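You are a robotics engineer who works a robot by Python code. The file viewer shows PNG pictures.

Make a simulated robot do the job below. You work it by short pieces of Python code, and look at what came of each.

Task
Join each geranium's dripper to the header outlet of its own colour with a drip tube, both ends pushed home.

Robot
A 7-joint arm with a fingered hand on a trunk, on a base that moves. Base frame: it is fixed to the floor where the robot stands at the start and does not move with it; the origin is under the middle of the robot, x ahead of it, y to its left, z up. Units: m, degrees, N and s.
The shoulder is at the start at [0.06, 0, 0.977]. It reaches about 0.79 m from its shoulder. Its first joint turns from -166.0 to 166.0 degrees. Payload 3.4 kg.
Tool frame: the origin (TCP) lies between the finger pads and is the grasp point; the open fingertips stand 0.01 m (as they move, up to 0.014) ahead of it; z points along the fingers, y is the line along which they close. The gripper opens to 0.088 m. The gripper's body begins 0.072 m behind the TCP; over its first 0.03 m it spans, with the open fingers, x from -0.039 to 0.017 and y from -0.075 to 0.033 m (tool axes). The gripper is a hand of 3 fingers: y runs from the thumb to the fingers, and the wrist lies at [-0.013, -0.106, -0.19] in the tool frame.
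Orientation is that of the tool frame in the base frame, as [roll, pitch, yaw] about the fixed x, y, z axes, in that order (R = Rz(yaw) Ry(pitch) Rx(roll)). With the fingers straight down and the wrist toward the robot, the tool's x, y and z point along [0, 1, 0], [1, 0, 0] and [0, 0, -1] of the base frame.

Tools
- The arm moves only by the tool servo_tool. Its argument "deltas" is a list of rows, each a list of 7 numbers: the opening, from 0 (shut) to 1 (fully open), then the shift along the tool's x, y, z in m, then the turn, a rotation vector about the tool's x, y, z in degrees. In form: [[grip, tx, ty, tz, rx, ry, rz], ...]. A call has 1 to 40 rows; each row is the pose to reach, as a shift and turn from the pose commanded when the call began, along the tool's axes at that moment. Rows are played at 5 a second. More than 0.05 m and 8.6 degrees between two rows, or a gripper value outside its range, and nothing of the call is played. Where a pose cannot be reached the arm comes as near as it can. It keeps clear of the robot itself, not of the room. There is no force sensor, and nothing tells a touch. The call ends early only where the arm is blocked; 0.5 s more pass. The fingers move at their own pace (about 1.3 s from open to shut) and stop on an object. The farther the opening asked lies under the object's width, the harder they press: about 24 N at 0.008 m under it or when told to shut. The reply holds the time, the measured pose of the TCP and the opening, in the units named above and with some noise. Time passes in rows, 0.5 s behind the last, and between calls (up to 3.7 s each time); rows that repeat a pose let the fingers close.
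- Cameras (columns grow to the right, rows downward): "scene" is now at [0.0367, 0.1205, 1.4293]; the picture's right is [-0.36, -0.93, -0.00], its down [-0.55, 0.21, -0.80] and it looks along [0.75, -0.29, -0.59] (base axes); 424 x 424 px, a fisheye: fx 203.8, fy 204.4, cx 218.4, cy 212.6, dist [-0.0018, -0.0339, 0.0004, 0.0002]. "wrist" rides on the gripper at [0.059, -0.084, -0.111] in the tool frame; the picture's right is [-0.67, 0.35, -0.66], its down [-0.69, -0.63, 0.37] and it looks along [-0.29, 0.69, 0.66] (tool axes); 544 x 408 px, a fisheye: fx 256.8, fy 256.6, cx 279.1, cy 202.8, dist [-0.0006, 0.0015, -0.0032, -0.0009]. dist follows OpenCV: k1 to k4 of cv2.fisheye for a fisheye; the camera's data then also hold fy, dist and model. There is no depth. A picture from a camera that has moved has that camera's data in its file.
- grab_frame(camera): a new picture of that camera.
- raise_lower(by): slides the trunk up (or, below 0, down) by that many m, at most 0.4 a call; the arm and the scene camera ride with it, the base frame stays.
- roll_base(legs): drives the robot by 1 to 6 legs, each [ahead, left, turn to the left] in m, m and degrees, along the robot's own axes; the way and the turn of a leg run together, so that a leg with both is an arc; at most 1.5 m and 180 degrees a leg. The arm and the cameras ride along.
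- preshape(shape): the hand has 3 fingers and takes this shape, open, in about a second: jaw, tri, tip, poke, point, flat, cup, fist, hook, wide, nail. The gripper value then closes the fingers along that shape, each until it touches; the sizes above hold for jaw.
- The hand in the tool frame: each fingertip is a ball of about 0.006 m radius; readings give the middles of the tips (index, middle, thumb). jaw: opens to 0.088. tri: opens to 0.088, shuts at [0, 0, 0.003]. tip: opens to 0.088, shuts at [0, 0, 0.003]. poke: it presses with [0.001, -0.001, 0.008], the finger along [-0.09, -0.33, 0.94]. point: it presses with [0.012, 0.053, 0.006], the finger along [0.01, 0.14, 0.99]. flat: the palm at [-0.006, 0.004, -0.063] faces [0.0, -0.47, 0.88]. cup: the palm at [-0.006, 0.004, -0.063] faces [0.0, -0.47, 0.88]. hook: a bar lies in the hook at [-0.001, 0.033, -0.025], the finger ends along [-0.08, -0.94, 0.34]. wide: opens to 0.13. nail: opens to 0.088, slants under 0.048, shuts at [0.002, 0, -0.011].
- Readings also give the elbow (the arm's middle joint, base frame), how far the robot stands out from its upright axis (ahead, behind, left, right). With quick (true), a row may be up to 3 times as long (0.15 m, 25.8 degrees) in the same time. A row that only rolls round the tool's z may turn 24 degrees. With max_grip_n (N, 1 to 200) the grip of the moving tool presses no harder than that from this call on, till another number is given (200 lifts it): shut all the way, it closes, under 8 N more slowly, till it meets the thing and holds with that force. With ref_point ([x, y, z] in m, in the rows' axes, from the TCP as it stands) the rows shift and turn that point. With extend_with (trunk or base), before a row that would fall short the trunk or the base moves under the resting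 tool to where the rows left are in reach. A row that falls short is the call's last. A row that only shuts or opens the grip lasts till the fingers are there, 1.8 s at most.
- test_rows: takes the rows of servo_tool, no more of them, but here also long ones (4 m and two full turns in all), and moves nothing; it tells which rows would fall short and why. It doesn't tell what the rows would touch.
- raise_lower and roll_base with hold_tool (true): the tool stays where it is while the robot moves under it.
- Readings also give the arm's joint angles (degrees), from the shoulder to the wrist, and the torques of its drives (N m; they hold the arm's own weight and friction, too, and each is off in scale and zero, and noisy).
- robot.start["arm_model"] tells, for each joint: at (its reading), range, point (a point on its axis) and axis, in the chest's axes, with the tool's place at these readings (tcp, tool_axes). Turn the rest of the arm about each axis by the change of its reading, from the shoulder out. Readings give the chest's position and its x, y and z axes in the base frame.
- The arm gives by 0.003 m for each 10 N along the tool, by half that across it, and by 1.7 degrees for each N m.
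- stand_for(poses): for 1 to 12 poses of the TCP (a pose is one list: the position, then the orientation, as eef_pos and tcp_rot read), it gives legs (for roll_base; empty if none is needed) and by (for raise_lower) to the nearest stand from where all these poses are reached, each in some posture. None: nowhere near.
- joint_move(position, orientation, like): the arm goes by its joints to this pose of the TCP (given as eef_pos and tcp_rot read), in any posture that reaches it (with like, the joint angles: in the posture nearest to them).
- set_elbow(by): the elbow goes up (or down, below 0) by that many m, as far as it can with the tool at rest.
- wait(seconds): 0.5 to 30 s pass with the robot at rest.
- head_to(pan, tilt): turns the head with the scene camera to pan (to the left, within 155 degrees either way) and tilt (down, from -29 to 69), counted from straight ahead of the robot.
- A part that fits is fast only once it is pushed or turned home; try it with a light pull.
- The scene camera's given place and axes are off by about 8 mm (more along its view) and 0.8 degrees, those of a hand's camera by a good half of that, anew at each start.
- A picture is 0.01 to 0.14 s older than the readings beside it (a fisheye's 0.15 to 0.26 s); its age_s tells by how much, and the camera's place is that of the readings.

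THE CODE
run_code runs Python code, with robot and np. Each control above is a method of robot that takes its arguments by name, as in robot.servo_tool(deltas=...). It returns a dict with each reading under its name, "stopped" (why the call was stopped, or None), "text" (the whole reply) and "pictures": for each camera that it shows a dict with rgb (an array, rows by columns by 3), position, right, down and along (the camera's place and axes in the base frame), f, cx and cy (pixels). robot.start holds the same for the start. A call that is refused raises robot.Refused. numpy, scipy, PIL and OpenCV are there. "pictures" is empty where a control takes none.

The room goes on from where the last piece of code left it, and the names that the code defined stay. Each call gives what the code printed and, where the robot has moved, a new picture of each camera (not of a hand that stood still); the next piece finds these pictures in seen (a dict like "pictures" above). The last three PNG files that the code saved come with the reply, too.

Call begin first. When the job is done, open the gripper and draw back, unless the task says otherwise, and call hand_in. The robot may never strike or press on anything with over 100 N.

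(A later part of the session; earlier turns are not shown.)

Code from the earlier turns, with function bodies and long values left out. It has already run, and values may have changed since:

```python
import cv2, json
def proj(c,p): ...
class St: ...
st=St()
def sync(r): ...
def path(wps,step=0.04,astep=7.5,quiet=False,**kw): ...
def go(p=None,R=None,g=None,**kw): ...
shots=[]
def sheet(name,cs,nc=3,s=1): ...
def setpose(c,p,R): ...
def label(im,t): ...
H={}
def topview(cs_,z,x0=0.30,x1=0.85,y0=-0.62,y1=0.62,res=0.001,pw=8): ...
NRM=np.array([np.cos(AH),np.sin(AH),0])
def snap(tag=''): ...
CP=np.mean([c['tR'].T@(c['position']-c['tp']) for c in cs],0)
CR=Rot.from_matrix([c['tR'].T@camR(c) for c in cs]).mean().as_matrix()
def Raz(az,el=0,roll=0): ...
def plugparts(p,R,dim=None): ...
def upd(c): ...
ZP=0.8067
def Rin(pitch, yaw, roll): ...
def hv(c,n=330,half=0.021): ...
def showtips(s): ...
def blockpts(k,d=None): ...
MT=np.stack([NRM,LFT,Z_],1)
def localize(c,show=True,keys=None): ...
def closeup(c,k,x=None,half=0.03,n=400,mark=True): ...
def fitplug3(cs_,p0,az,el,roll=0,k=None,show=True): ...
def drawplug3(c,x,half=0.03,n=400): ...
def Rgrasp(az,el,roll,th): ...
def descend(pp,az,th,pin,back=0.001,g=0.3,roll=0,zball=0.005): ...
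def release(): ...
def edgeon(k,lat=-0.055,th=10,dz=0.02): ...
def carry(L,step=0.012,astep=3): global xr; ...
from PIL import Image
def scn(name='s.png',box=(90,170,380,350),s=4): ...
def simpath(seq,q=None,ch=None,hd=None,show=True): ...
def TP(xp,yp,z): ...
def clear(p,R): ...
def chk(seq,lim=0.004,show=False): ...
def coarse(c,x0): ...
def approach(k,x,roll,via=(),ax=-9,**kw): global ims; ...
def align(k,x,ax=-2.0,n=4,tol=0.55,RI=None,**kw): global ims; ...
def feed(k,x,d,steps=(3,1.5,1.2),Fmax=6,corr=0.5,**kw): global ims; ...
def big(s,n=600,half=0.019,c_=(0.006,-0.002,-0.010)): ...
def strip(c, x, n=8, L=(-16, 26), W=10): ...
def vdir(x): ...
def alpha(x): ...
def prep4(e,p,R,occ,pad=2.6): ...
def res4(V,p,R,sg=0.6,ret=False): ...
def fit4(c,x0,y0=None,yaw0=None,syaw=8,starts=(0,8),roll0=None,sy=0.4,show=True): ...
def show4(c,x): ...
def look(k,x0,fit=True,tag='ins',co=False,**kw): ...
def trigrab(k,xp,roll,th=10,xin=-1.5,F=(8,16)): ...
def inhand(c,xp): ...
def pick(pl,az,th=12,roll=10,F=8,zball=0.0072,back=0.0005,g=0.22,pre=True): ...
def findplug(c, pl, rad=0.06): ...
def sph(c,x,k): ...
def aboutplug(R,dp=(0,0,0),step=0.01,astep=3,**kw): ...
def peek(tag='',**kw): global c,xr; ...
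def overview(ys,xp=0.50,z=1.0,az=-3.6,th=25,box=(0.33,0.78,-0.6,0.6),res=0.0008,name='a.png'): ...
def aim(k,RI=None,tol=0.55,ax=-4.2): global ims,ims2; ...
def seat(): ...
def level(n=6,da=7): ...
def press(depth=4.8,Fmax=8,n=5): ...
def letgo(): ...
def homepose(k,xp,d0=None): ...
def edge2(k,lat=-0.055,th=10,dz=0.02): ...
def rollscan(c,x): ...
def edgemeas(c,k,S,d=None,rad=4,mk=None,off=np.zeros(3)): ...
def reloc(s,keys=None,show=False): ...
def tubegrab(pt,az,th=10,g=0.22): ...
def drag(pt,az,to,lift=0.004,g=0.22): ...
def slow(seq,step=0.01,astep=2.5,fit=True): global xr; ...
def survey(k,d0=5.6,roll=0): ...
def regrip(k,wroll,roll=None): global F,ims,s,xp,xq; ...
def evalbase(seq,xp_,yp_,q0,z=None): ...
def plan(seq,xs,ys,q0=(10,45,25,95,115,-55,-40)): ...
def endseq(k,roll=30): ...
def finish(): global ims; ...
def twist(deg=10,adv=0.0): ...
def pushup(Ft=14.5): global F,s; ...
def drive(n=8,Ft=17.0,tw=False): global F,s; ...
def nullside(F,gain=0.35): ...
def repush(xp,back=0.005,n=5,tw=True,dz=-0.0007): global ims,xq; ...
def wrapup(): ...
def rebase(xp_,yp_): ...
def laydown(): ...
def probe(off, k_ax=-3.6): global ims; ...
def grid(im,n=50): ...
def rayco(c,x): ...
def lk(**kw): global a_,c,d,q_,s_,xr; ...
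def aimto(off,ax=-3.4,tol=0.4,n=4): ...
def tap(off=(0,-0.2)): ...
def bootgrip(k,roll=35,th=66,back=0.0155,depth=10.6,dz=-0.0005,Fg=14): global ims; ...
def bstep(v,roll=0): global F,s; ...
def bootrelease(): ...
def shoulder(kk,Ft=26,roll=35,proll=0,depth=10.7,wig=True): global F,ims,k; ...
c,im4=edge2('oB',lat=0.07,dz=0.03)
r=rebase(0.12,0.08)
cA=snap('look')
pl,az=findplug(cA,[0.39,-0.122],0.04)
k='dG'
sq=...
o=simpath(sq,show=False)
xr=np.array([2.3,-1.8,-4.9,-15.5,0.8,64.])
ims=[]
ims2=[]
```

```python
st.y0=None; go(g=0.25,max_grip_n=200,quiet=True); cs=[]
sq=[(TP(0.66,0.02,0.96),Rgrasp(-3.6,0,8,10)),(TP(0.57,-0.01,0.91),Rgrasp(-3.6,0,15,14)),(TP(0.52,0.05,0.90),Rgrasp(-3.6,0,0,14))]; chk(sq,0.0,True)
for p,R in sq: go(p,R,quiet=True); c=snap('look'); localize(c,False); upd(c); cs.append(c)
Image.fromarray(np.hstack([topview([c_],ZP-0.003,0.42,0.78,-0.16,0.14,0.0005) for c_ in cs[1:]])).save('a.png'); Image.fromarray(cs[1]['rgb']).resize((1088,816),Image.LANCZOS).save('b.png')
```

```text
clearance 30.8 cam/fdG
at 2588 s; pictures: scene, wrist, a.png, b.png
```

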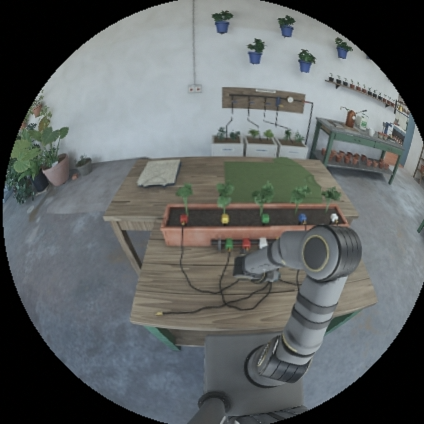

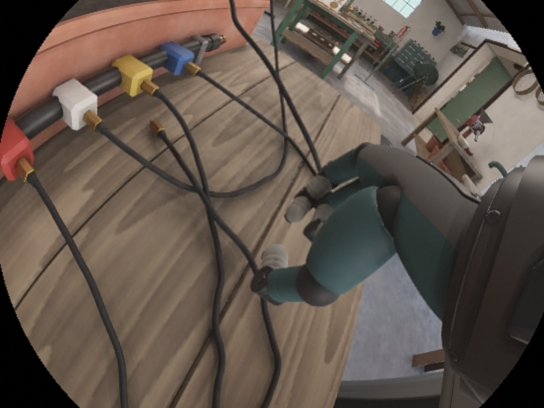

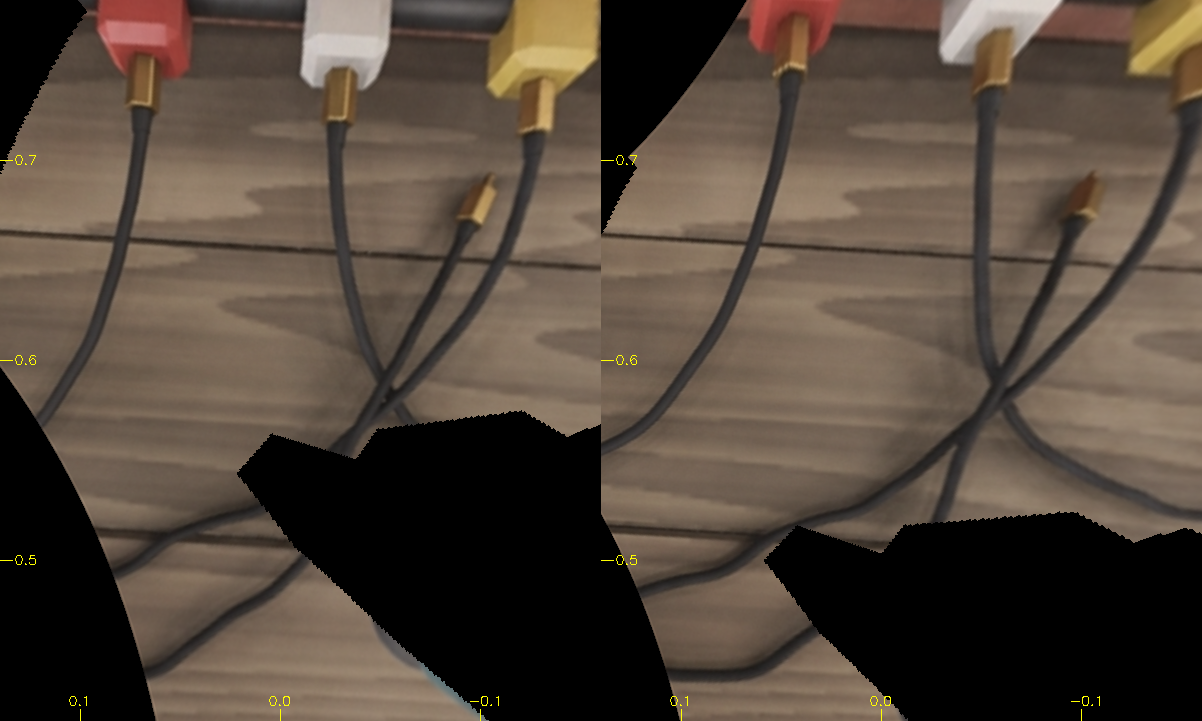

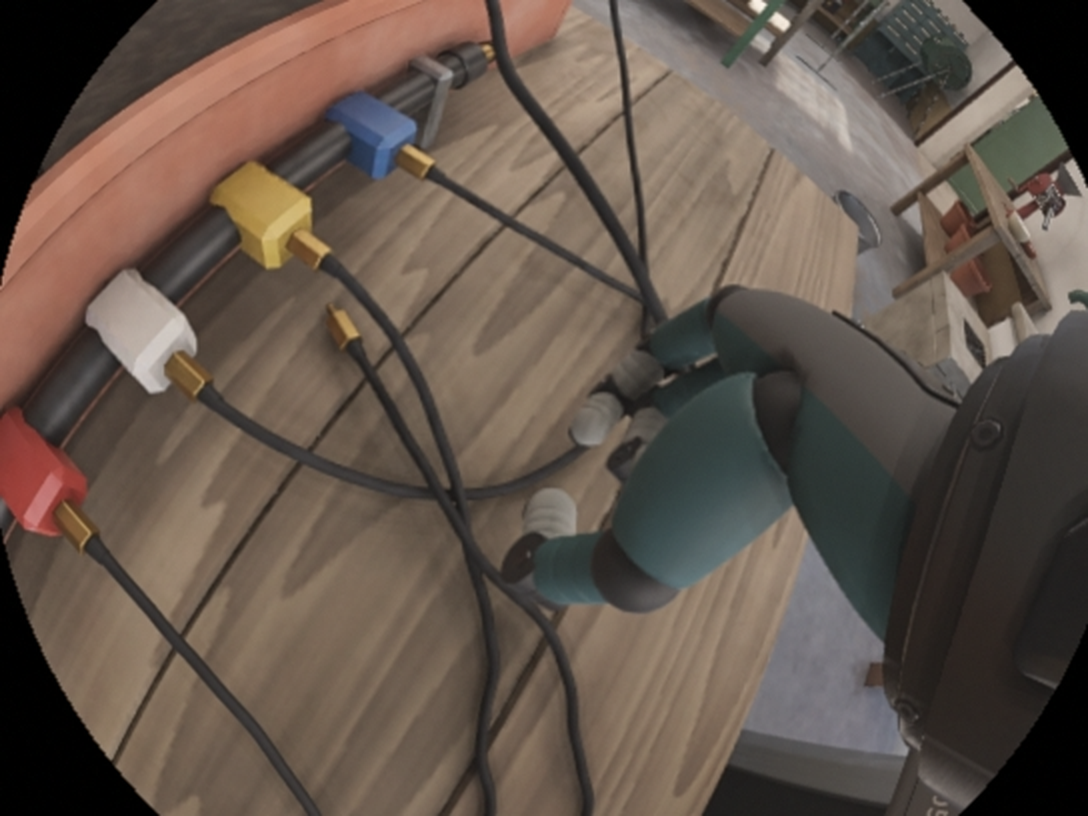

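```python
cfall=shots[-4]; print(cfall['tag'],cfall['id'])
out=[]
for roll in (3,10,14,18):
  row=[]
  for ax in (-0.008,0.004):
    RI=Rgrasp(-3.6,0,roll,9); xin=np.array([1,-1.7,-8,9,0,60.]); p=H['dG']+ax*NRM-RI@(xin[:3]/1e3+0.021*Rin(*xin[3:])[:,0])
    e=dict(cfall); setpose(e,p+RI@CP,RI@CR); im=np.full((408,544,3),90,np.uint8)
    for kk,col in (('oY',(230,200,60)),('oW',(230,230,230)),('oB',(60,90,200)),('dG',(40,160,60))):
        if kk[0]=='o': cv2.fillConvexPoly(im,cv2.convexHull(proj(e,H[kk]+np.array([[x_,y_,z_] for x_ in(-0.02,0) for y_ in(-0.007,0.007) for z_ in(-0.007,0.007)])@MT.T).astype(np.int32)),(160,110,30))
        cv2.fillConvexPoly(im,cv2.convexHull(proj(e,H[kk]+blockpts(kk)@MT.T).astype(np.int32)),col)
    for P_ in plugparts(p+RI@xin[:3]/1e3,RI@Rin(*xin[3:]))[:2]: cv2.polylines(im,[cv2.convexHull(proj(e,P_).astype(np.int32))],True,(255,0,0),1)
    row.append(label(cv2.resize(im[150:290,190:330],None,fx=2,fy=2),f'roll {roll}')); 
  print(roll,clear(p,RI),((p+RI@CP)@MT).round(3)); out.append(np.vstack(row))
Image.fromarray(np.hstack(out)).save('a.png')
sheet('b.png',[shots[1092],shots[1093],shots[1094],shots[1095]],2)
```

```text
ins 1094
3 (np.float64(0.01819838550180321), 'cam/fdG') [0.788 0.103 1.084]
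10 (np.float64(0.0075253555790738), 'cam/fdG') [0.788 0.089 1.093]
14 (np.float64(0.0031850544569346183), 'cam/fdG') [0.788 0.08  1.097]
18 (np.float64(0.0016807766353082072), 'cam/fdG') [0.788 0.071 1.101]
at 2588 s; pictures: a.png, b.png
```

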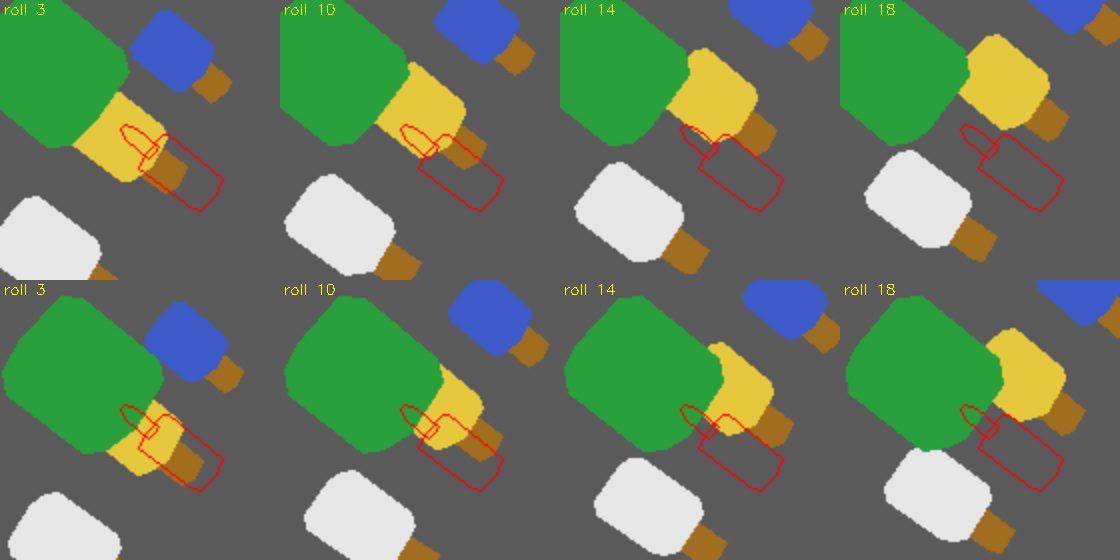

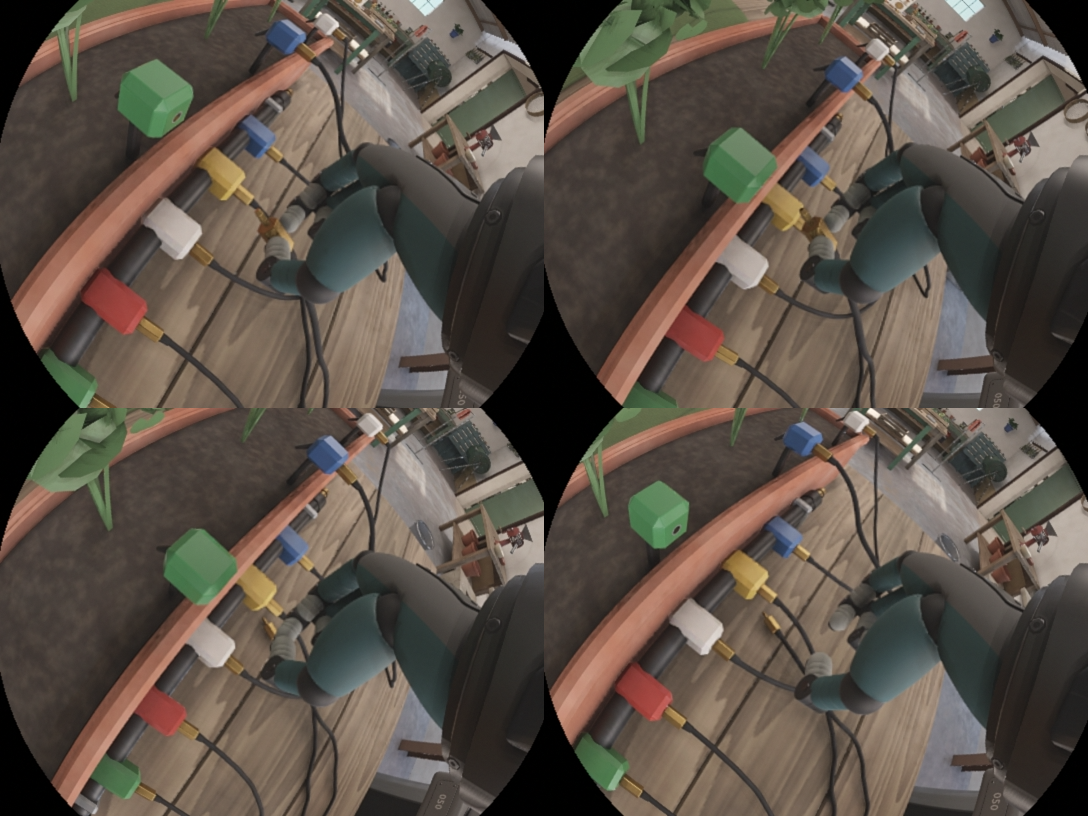

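```python
sq=[(np.array([0.46,0.12,0.90]),Rgrasp(-30,0,0,12))]; o=simpath(sq); assert min(a[0] for a in o)>3
for p,R in sq: go(p,R,0.22,quiet=True)
cA=snap('look'); Image.fromarray(topview([cA],ZP-0.003,0.38,0.62,-0.08,0.26,0.0003)).save('a.png')
for a0,a1 in ((-60,-70),(-55,-50)):
    simpath([(np.array([0.465,0.04,0.85]),Rgrasp(a0,0,0,10)),(np.array([0.465,0.04,0.797]),Rgrasp(a0,0,0,10)),(np.array([0.42,0.13,0.81]),Rgrasp(a1,0,0,10)),(np.array([0.41,0.22,0.81]),Rgrasp(a1,0,0,10)),(np.array([0.41,0.22,0.85]),Rgrasp(a1,0,0,10))])
```

```text
[0.46 0.12 0.9 ] margin 15.1 err mm 0.0 [ 11.  37.  48. 125. 128. -77.  14.]
[0.465 0.04  0.85 ] margin 23.9 err mm 0.0 [ 20.  46.  36. 116. 134. -72.  18.]
[0.465 0.04  0.797] margin 32.9 err mm 0.0 [ 16.  55.  32. 112. 129. -68.  22.]
[0.42 0.13 0.81] margin 24.4 err mm 0.0 [  9.  55.  38. 115. 140. -68.  38.]
[0.41 0.22 0.81] margin 19.9 err mm 0.0 [ -3.  61.  42. 106. 144. -72.  47.]
[0.41 0.22 0.85] margin 16.5 err mm 0.0 [ -0.  55.  46. 108. 148. -75.  46.]
[0.465 0.04  0.85 ] margin 23.5 err mm 0.0 [ 19.  45.  37. 118. 131. -72.  17.]
[0.465 0.04  0.797] margin 31.1 err mm 0.0 [ 16.  55.  32. 114. 126. -68.  21.]
[0.42 0.13 0.81] margin 27.7 err mm 0.0 [  5.  54.  39. 119. 130. -69.  32.]
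[0.41 0.22 0.81] margin 28.9 err mm 0.0 [ -8.  61.  43. 108. 135. -75.  39.]
[0.41 0.22 0.85] margin 25.2 err mm 0.0 [ -5.  55.  47. 111. 139. -78.  38.]
at 2590 s; pictures: scene, wrist, a.png
```

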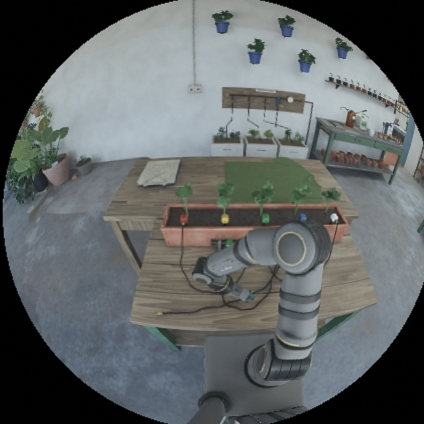

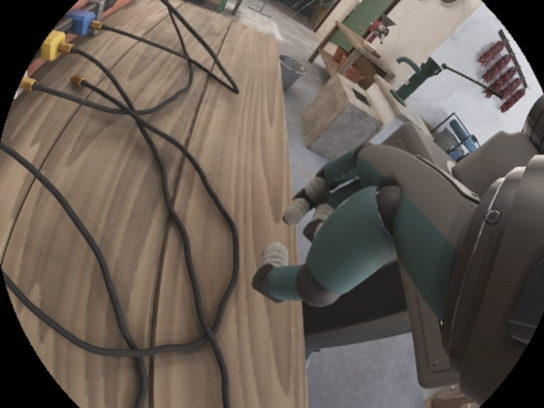

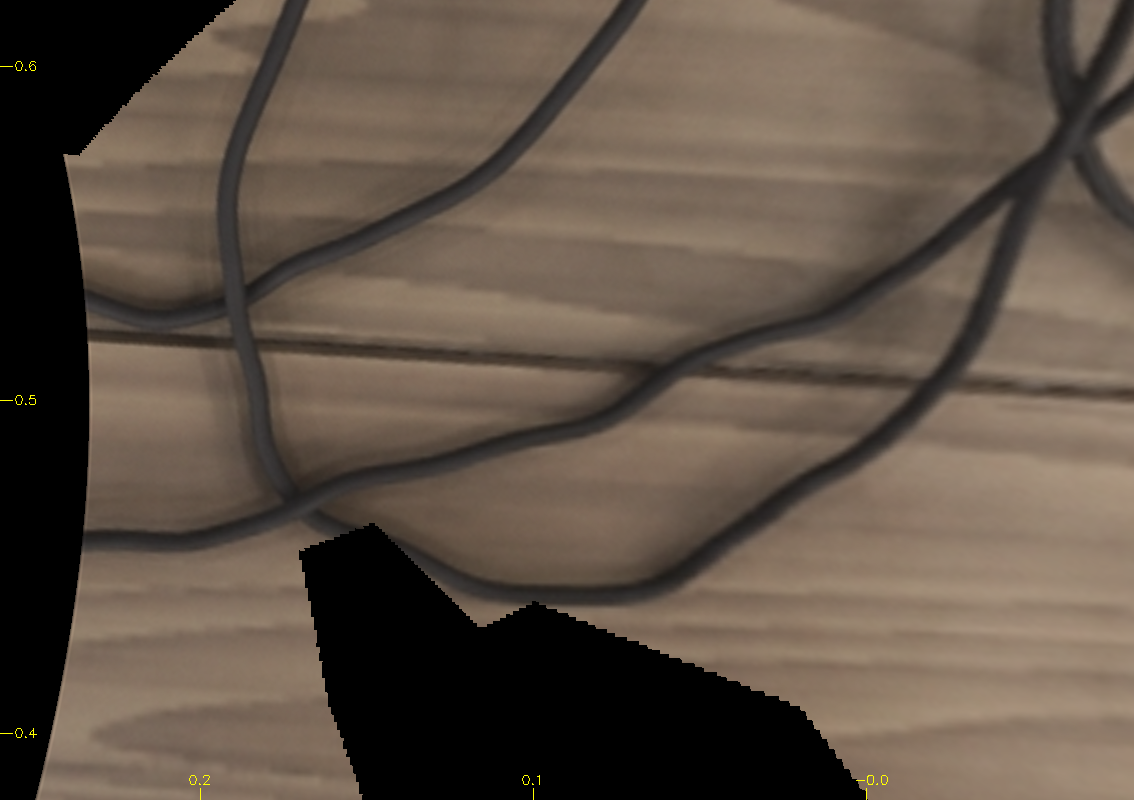

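```python
st.dp=np.zeros(3); st.dR=np.eye(3)
b,s=drag(np.array([0.4595,0.0395]),-52,[(0.40,0.075,-50,0.012),(0.395,0.15,-60,0.01),(0.40,0.225,-65,0.004)])
sheet('b.png',[hv(b),hv(s)],2)
sq=[(np.array([0.44,0.14,0.90]),Rgrasp(-45,0,0,12)),(np.array([0.45,0.07,0.88]),Rgrasp(-50,0,0,12))]; o=simpath(sq); assert min(a[0] for a in o)>3
for p,R in sq: go(p,R,0.22,quiet=True)
cA=snap('look'); Image.fromarray(topview([cA],ZP-0.003,0.38,0.66,-0.15,0.2,0.0004)).save('a.png'); scn(box=(110,190,380,340))
```

```text
servo err [-1.2 -2.  -0.5] [-0.09  0.07  0.14] read [-1.  -0.6 -0.5]
  servo err [-0.1 -0.5  0.4] [-0.08 -0.11 -0.29] read [0.6 0.8 0.2]
down w 0.0197 tool [[2.0, 16.2, -11.3], [-7.6, -3.0, -39.5], [2.3, -16.2, -12.0]] wz [5.6, 31.8, 6.4]
   lag [ 0.5 -1.2 -0.4] F [-0.8  0.3 -4.1]
grip w 0.0029 tool [[3.2, 5.3, -10.0], [-7.4, -3.3, -42.7], [2.0, -10.1, -11.7]] wz [4.4, 34.8, 5.9]
lift w 0.0012 tool [[3.2, 5.3, -10.0], [-7.3, -3.0, -45.5], [2.0, -10.1, -11.3]] wz [11.2, 44.4, 12.4]
drag w 0.0012 tool [[3.2, 5.3, -10.0], [-7.3, -3.0, -45.5], [2.5, -10.3, -11.2]] wz [18.2, 51.3, 19.2]
[0.44 0.14 0.9 ] margin 22.2 err mm 0.0 [ 10.  41.  50. 120. 136. -80.  25.]
[0.45 0.07 0.88] margin 23.9 err mm 0.0 [ 19.  41.  44. 123. 131. -75.  21.]
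at 2612 s; pictures: scene, wrist, b.png, a.png, s.png
```

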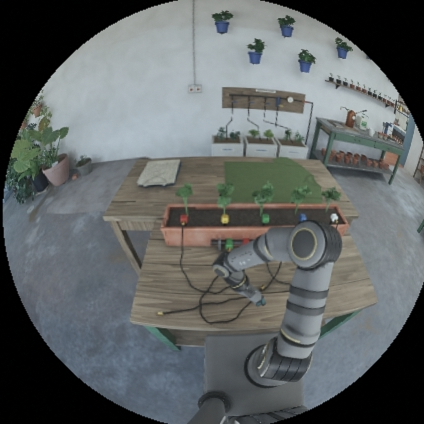

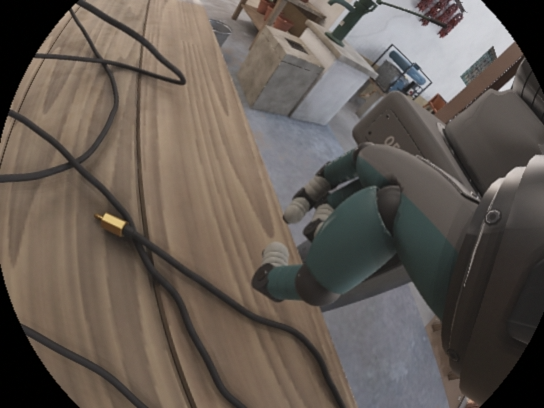

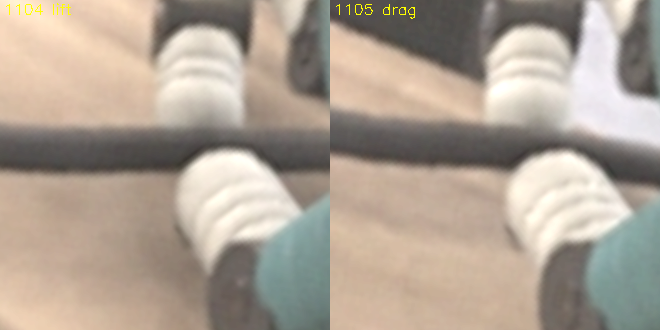

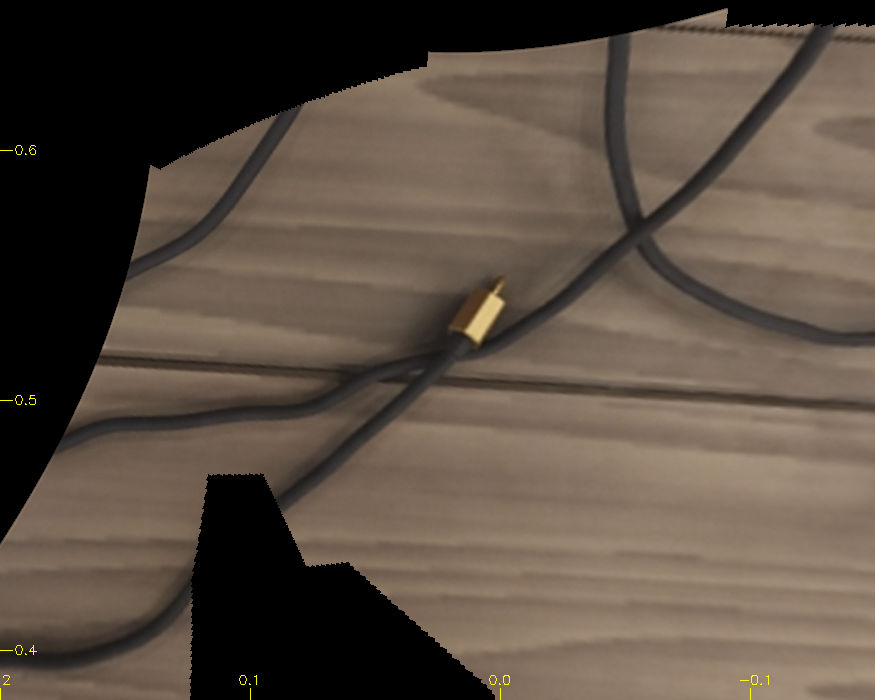

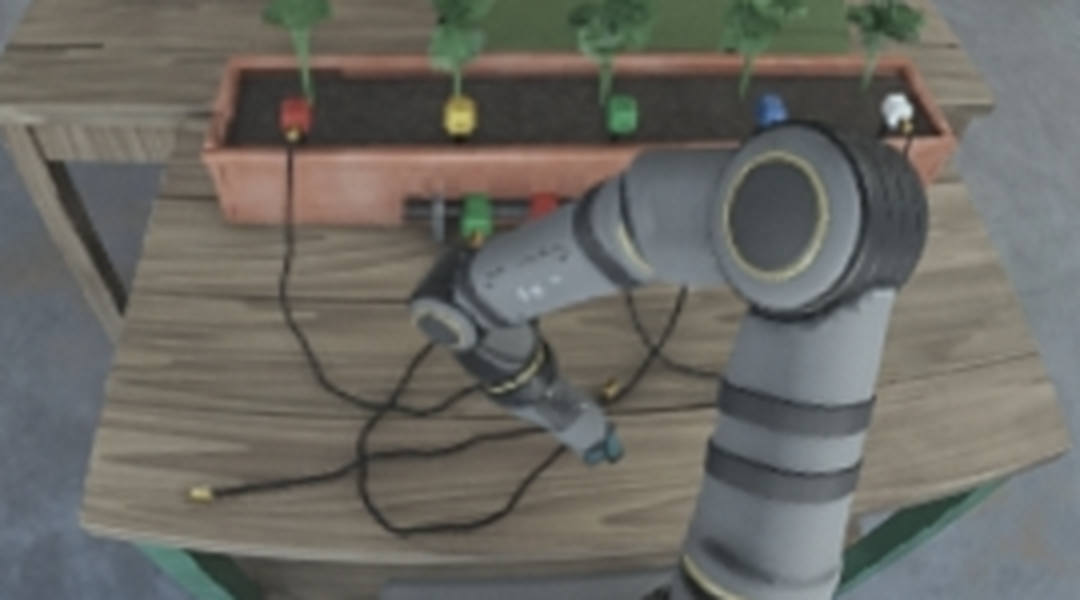

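```python
pl,az=findplug(cA,[0.534,0.01],0.04); print(pl,az); az=-35
p_=np.r_[pl[:2],ZP]-0.035*Raz(az)[:,0]+[0,0,0.05]; go(p_,Rgrasp(az,0,0,12),0.2,quiet=True); c0=snap('look')
x=fitplug3([cA,c0],pl+[0,0,0.001],az,-5); sheet('a.png',[drawplug3(cA,x),drawplug3(c0,x)],2)
Image.fromarray(topview([c0],ZP-0.001,0.49,0.58,-0.05,0.07,0.00015)).save('b.png')
```

```text
[([0.534, 0.012], -34, 354)]
[0.5338 0.0122 0.8067] -33.826936156547774
plug [534.1  15.7 819.4 -42.1 -17.1  -3. ]
at 2614 s; pictures: scene, wrist, a.png, b.png
```

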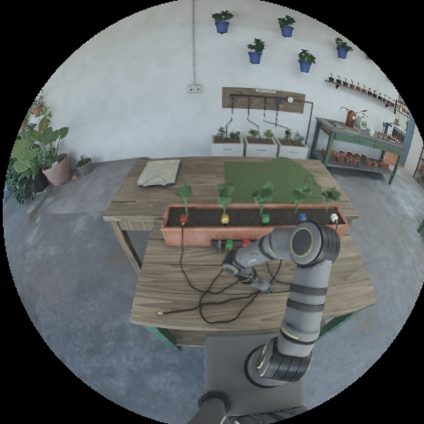

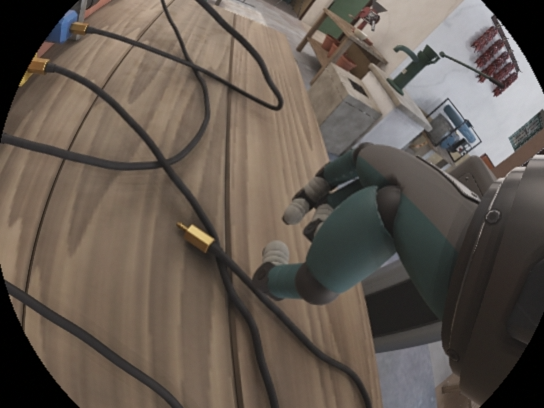

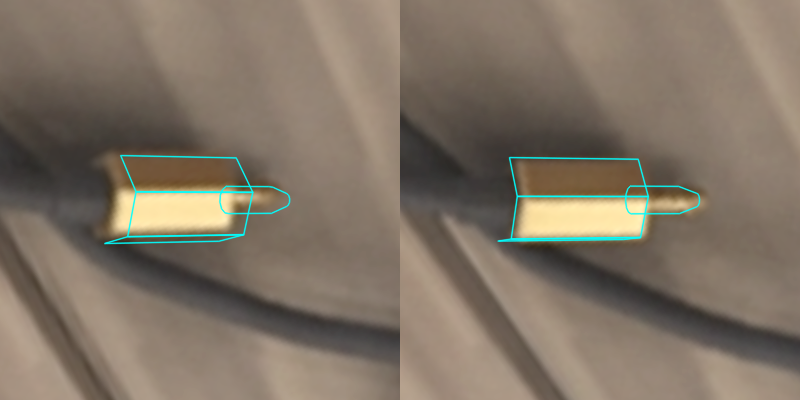

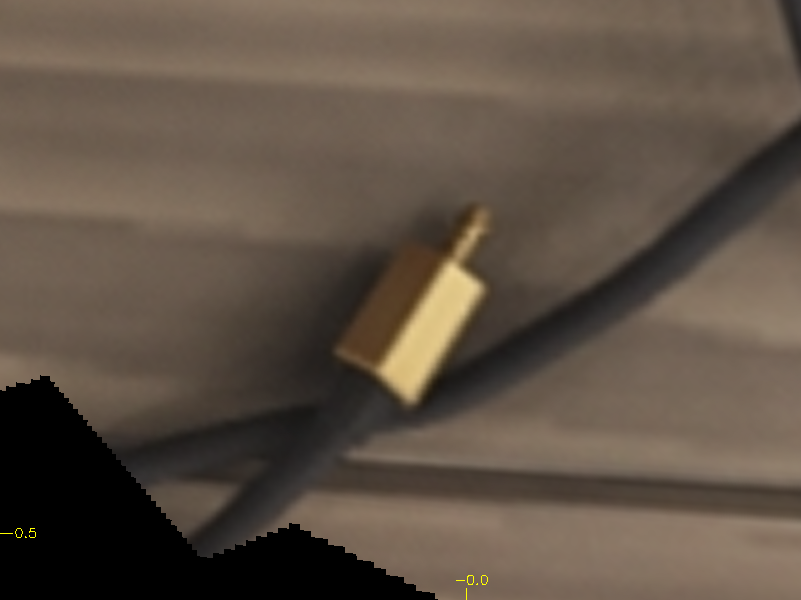

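```python
az=-34; pp=np.array([0.533,0.010,ZP]); a=Raz(az)[:,0]; ims=[]
s0=descend(pp,az,10,[0.002,0,-0.0115],back=-0.017,g=0.2,roll=3,zball=0.0085); ims.append(hv(s0,half=0.03))
go(st.p-0.008*a,step=0.002,quiet=True); s1=snap('slide'); showtips(s1); ims.append(hv(s1,half=0.03))
go(st.p-0.007*a,step=0.002,quiet=True); s1=snap('slide'); showtips(s1); ims.append(hv(s1,half=0.03))
sheet('a.png',ims,3)
```

```text
servo err [-0.1 -0.5 -0.9] [ 0.13  0.28 -0.37] read [ 0.2 -1.9 -0.5]
  servo err [ 0.9 -0.  -0.8] [ 0.2  -0.18  0.12] read [ 0.8  0.5 -0.4]
down w 0.0177 tool [[1.9, 14.3, -10.7], [-6.6, -3.3, -40.0], [2.2, -14.5, -11.0]] wz [10.1, 38.2, 11.6]
   lag [-0.8 -1.   3. ] F [-1.1  2.2 -6.7]
slide w 0.0171 tool [[1.9, 14.6, -10.3], [-6.6, -3.3, -40.0], [2.2, -14.5, -11.0]] wz [10.3, 38.7, 12.2]
slide w 0.0176 tool [[2.3, 15.0, -9.9], [-6.6, -3.3, -40.0], [2.2, -14.5, -11.0]] wz [9.3, 38.1, 11.7]
at 2622 s; pictures: scene, wrist, a.png
```

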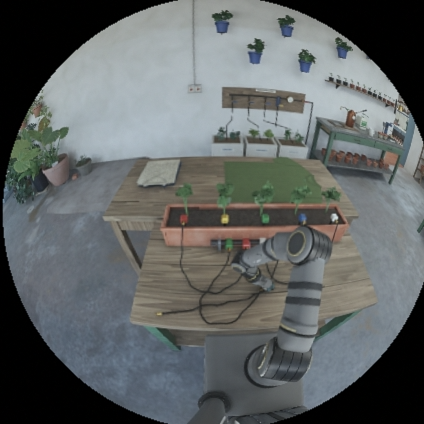

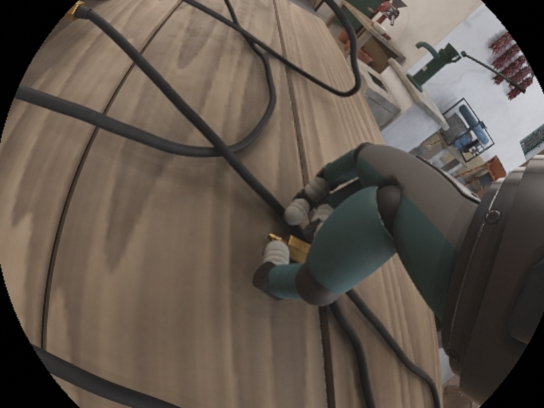

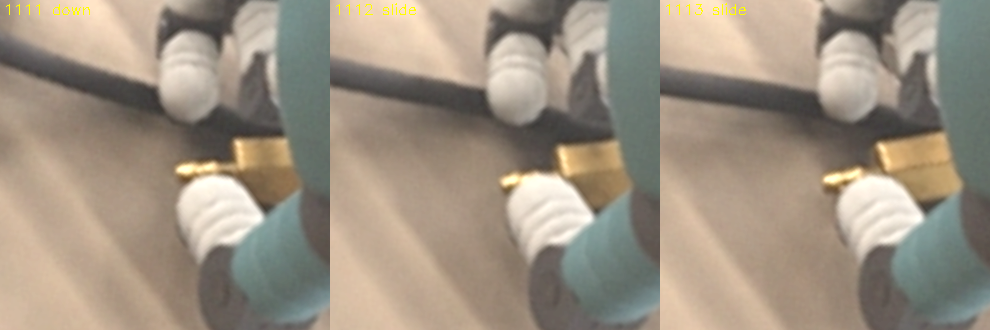

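```python
go(st.p+[0,0,0.03],step=0.008,quiet=True); go(st.p+[-0.035,0.02,0.025],quiet=True); cA=snap('look')
Image.fromarray(topview([cA],ZP-0.001,0.44,0.62,-0.10,0.14,0.0002)).save('b.png')
```

```text
at 2625 s; pictures: scene, wrist, b.png
```

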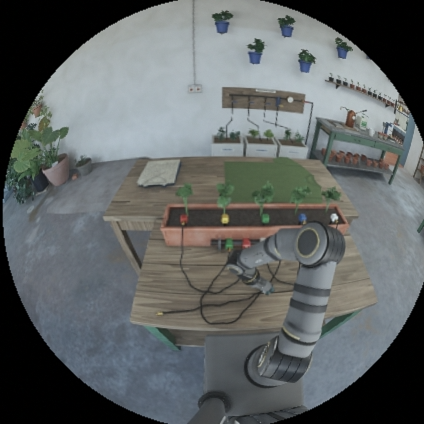

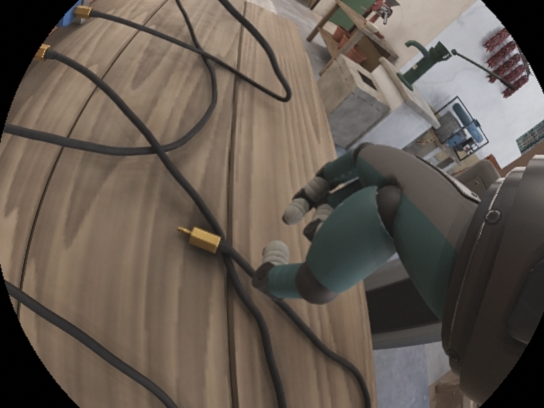

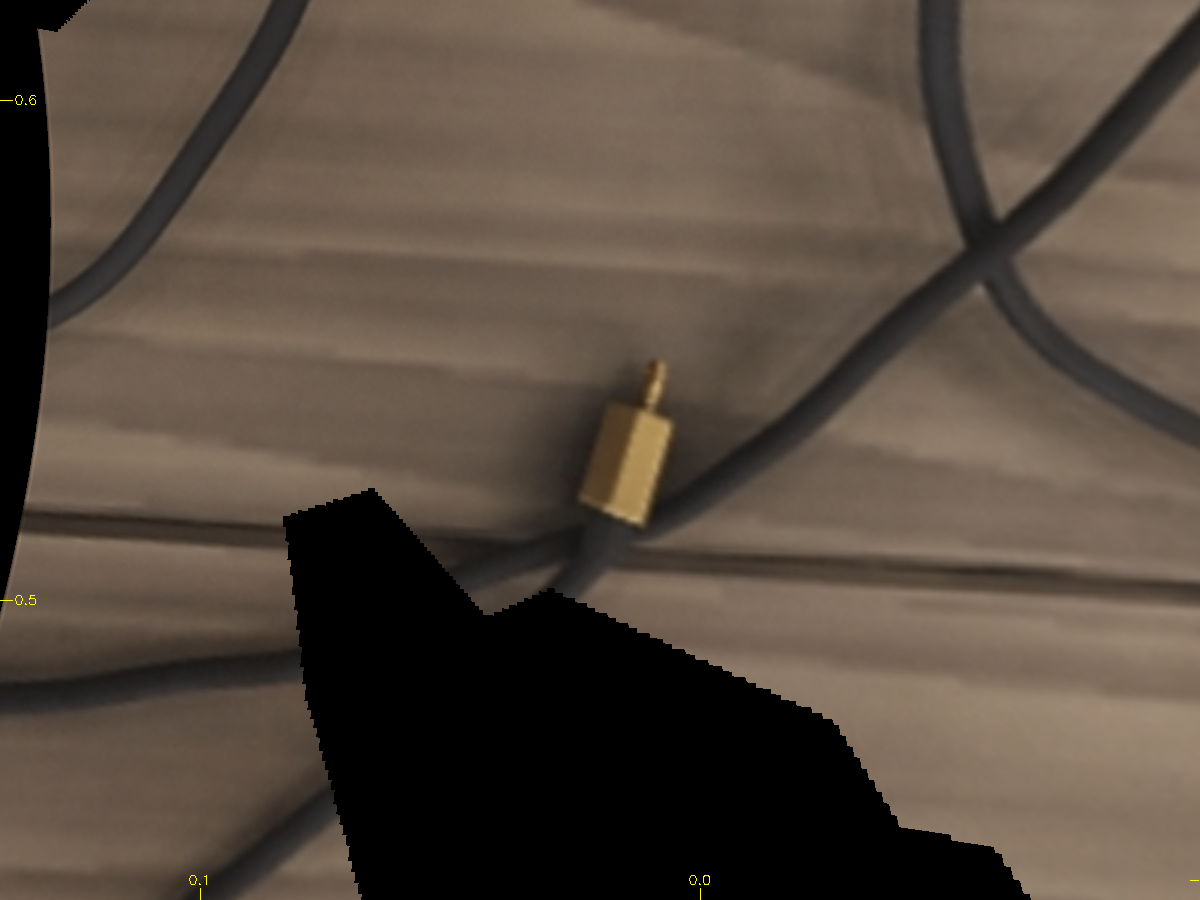

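```python
az=8; pb=np.array([0.544,0.0095,ZP]); ims=[]
o=simpath([(np.r_[pb[:2],0.83],Rgrasp(az,0,3,10)),(np.r_[pb[:2],0.797],Rgrasp(az,0,3,10))]); assert min(a[0] for a in o)>2
s0=descend(pb,az,10,[0.002,0,-0.0115],back=0,g=0.2,roll=3,zball=0.0082); ims.append(hv(s0,half=0.03))
for i in range(2):
    go(st.p+np.array([-0.0015*i,0.013,0]),step=0.003,quiet=True); s1=snap('slide'); showtips(s1); ims.append(hv(s1,half=0.03))
go(st.p+[0,-0.004,0.0],step=0.003,quiet=True); go(st.p+[0,0,0.03],step=0.008,quiet=True); go(st.p+[-0.045,-0.01,0.025],quiet=True); cA=snap('look')
sheet('a.png',ims,3); Image.fromarray(topview([cA],ZP+0.001,0.46,0.60,-0.06,0.12,0.0002)).save('b.png'); print(findplug(cA,[0.53,0.02],0.04))
```

```text
[0.544 0.01  0.83 ] margin 19.4 err mm 0.0 [ 25.  43.  34. 128.  83. -53. -11.]
[0.544 0.01  0.797] margin 22.3 err mm 0.0 [ 23.  50.  31. 125.  78. -54.  -6.]
  servo err [ 0.2 -0.3  0.8] [ 0.1  -0.28 -0.32] read [ 1.4 -0.4  1.3]
  servo err [1.1 0.4 0.9] [0.17 0.14 0.05] read [ 1.  -0.4  0.8]
down w 0.0186 tool [[2.4, 15.2, -11.1], [-6.6, -3.3, -40.0], [2.2, -14.5, -11.0]] wz [7.4, 35.1, 8.7]
   lag [ 0.2 -1.1  0.2] F [-2.6  1.4 -3.7]
slide w 0.0173 tool [[2.1, 14.7, -10.0], [-6.6, -3.3, -40.0], [2.2, -14.5, -11.0]] wz [4.8, 33.8, 7.3]
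slide w 0.0178 tool [[2.2, 14.7, -9.7], [-8.4, -3.0, -38.2], [2.2, -14.5, -11.0]] wz [4.4, 31.5, 7.2]
[([0.529, 0.028], 5, 563)]
(array([0.5293, 0.0276, 0.8067]), np.float64(5.018904820787478))
at 2639 s; pictures: scene, wrist, a.png, b.png
```

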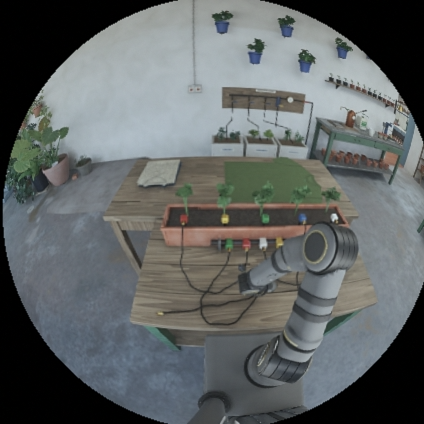

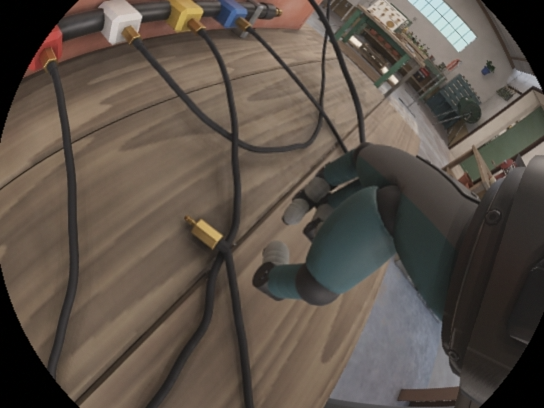

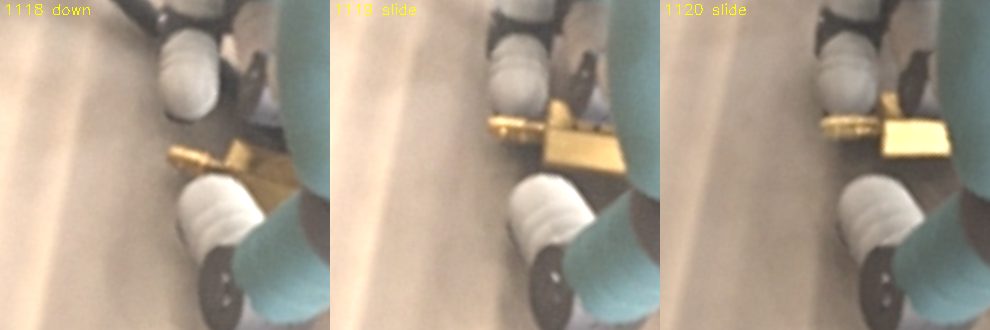

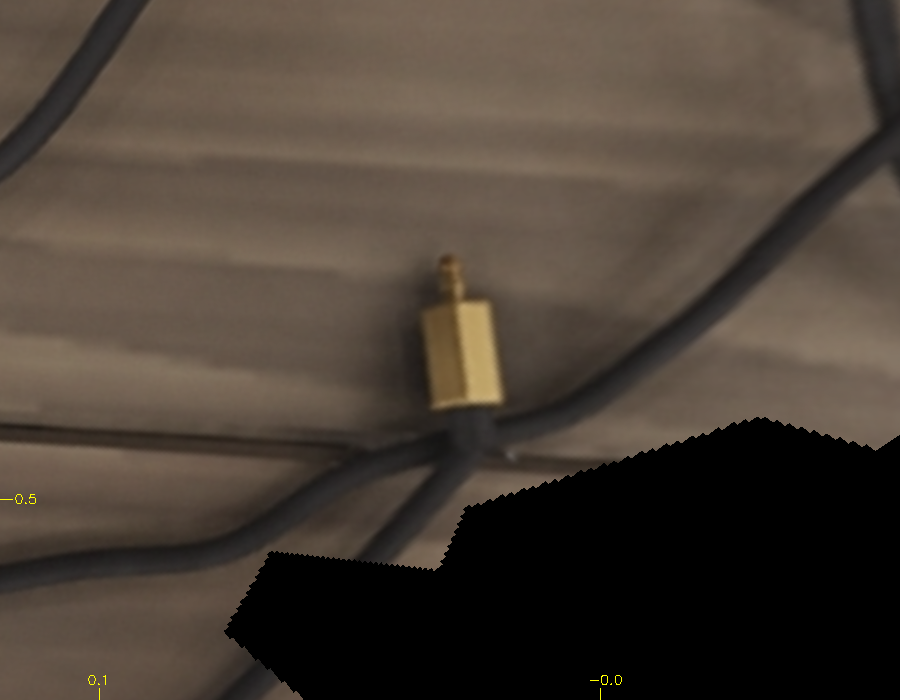

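```python
az=6; pp=np.array([0.5296,0.0276,ZP]); seq=[]
s0=descend(pp,az,6,[0.002,0,-0.0115],back=-0.002,g=0.21,roll=10,zball=0.0066); seq.append(s0)
path([(st.p,st.R,0.0)]*3,max_grip_n=8,quiet=True); a=snap('grip'); showtips(a); seq.append(a)
for dz in (0.004,0.012):
    go(st.p+[0.002,0,dz],step=0.005,quiet=True); b=snap('lift'); showtips(b); seq.append(b)
sheet('a.png',[hv(s) for s in seq],4); assert b['w']>0.003
xr=fit4(b,[0.5,-1.7,-8,10,0,60],yaw0=0,syaw=4,roll0=60,y0=-1.7,sy=0.15); Image.fromarray(show4(b,xr)).save('b.png')
```

```text
servo err [-1.   0.5 -1.8] [-0.08  0.07  0.21] read [-1.8  1.9 -0.9]
  servo err [0.8 0.3 0.4] [ 0.3  -0.01 -0.37] read [0.3 1.8 0.9]
down w 0.0187 tool [[2.3, 15.4, -11.1], [-6.2, -2.7, -38.1], [2.3, -15.9, -10.3]] wz [5.2, 33.9, 9.6]
   lag [-1.1 -0.5  1.5] F [-1.5 -0.2 -4.6]
grip w 0.0089 tool [[3.0, 7.0, -10.7], [-7.3, -2.7, -49.2], [2.3, -12.9, -11.9]] wz [5.7, 43.9, 10.1]
lift w 0.0086 tool [[2.6, 8.4, -10.6], [-7.3, -2.7, -49.2], [2.3, -12.9, -11.9]] wz [7.2, 45.8, 12.1]
lift w 0.0086 tool [[2.6, 8.4, -10.6], [-7.3, -2.7, -49.2], [2.3, -12.9, -11.9]] wz [20.1, 58.8, 25.0]
  1128 lift c [  0.3  -1.7 -12.2] pitch,yaw,roll [13.1 -0.2 42.7] alpha 13.3 cost 107.5
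at 2649 s; pictures: scene, wrist, a.png, b.png
```

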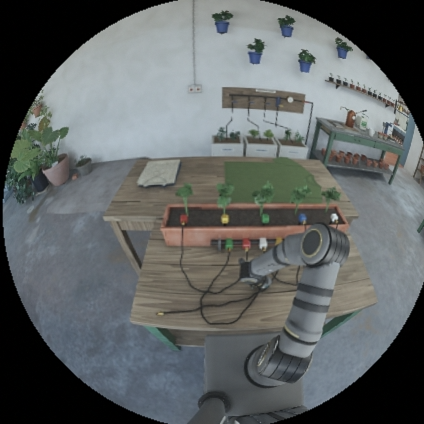

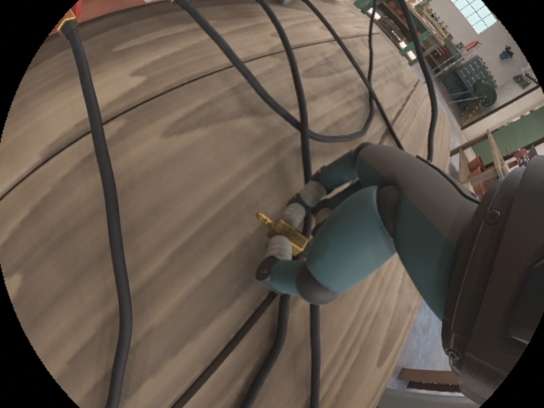

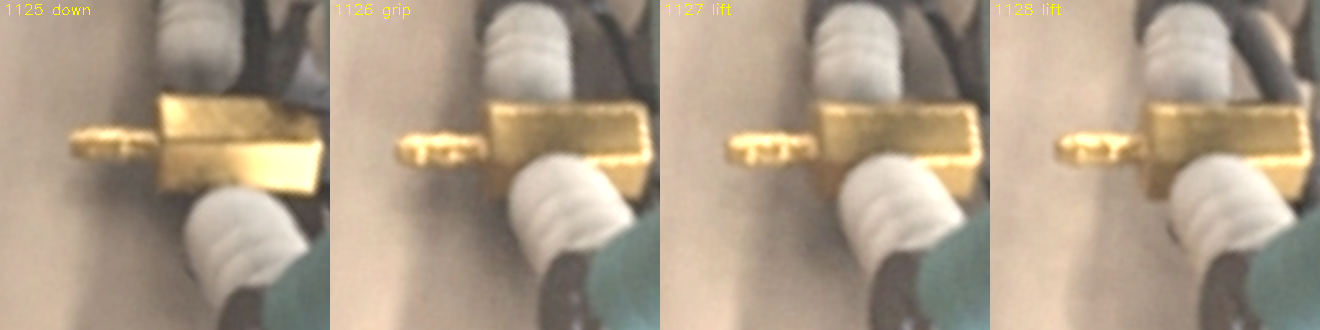

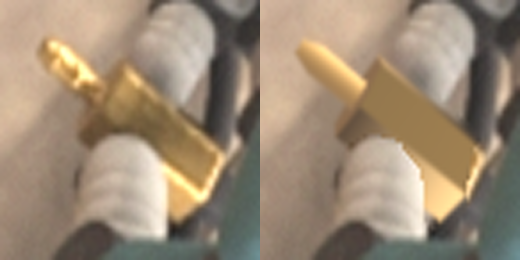

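```python
ims=[]; st.yaw0=0; print(st.p@MT)
sq=[(TP(0.565,0.06,0.822),Rgrasp(0,0,13,14)),(TP(0.60,0.058,0.83),Rgrasp(-3.6,0,16,20))]
slow(sq,step=0.006,astep=1.5)
sheet('a.png',[hv(s,n=500) for s in shots[-3:]],3); Image.fromarray(show4(shots[-1],xr)).save('b.png'); print([(c_['tips'][[0,2],1]*1e3).round(1).tolist() for c_ in shots[-3:]])
```

```text
[0.5324 0.0635 0.8074]
  1129 carry c [  0.6  -2.1 -13.1] pitch,yaw,roll [13.3 -0.7 39.7] alpha 13.6 cost 99.3
    w 0.0086 az,el [4. 1.]
  1130 carry c [  0.5  -2.2 -12.9] pitch,yaw,roll [14.   1.5 41.8] alpha 11.7 cost 105.6
    w 0.0086 az,el [-3.  5.]
[[8.4, -12.9], [8.4, -12.9], [8.4, -12.9]]
at 2654 s; pictures: scene, wrist, a.png, b.png
```

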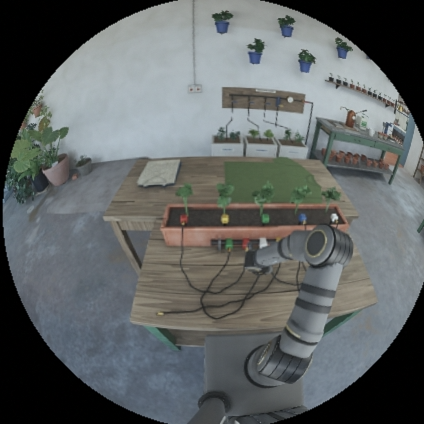

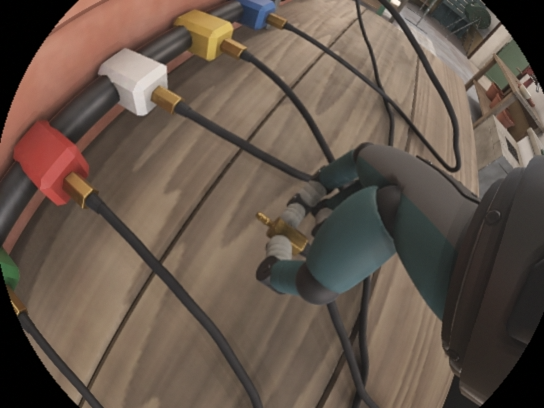

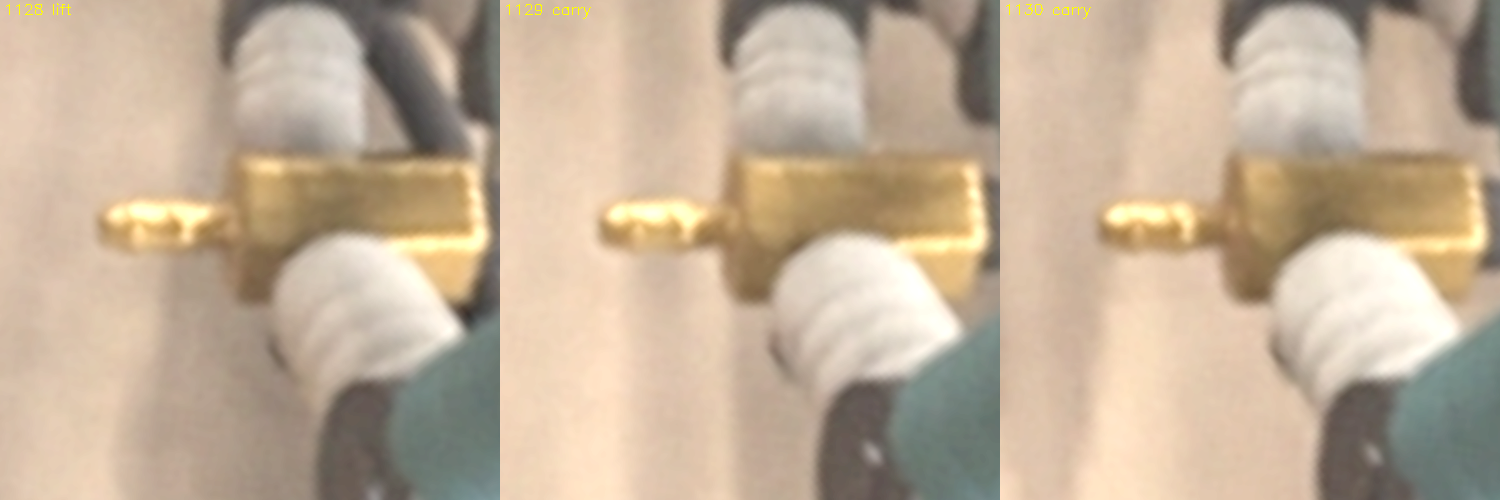

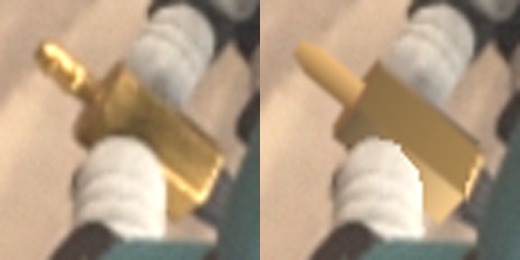

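```python
ims=[]
sq=[(TP(0.63,0.05,0.865),Rgrasp(-6,0,16,33)),(TP(0.67,0.037,0.915),Rgrasp(-8,0,16,45)),(TP(0.705,0.025,0.965),Rgrasp(-8,0,16,52)),(TP(0.73,0.02,0.99),Rgrasp(-8,0,16,52))]
o=simpath(sq); assert min(a[0] for a in o)>2; chk(sq,0.0,True)
for p,R in sq:
    go(p,R,step=0.006,astep=1.5,quiet=True); c=snap('carry'); showtips(c); ims.append(hv(c,n=400))
    assert c['tips'][0,1]-c['tips'][2,1]>0.0135,'grip empty'
sheet('a.png',ims,4)
```

```text
[0.632 0.01  0.865] margin 27.3 err mm 0.0 [ 28.  43.  36. 120.  77. -46.  14.]
[ 0.671 -0.005  0.915] margin 28.1 err mm 0.0 [ 28.  40.  36. 117.  72. -48.  25.]
[ 0.705 -0.019  0.965] margin 31.7 err mm 0.0 [ 28.  37.  37. 113.  73. -48.  24.]
[ 0.73  -0.026  0.99 ] margin 40.7 err mm 0.0 [ 28.  37.  38. 106.  79. -47.  15.]
clearance 63.1 index/dG
carry w 0.0085 tool [[2.6, 8.4, -10.6], [-7.3, -2.7, -49.2], [2.3, -12.9, -11.9]] wz [76.4, 105.5, 83.2]
carry w 0.0085 tool [[2.6, 8.4, -10.6], [-7.3, -2.7, -49.2], [2.3, -12.9, -11.9]] wz [125.1, 147.7, 131.6]
carry w 0.0085 tool [[2.6, 8.4, -10.6], [-7.3, -2.7, -49.2], [2.3, -12.9, -11.9]] wz [173.5, 191.8, 179.8]
carry w 0.0076 tool [[4.4, 7.7, -10.8], [-7.3, -2.7, -49.2], [2.9, -11.8, -10.2]] wz [200.9, 217.5, 204.7]
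at 2665 s; pictures: scene, wrist, a.png
```

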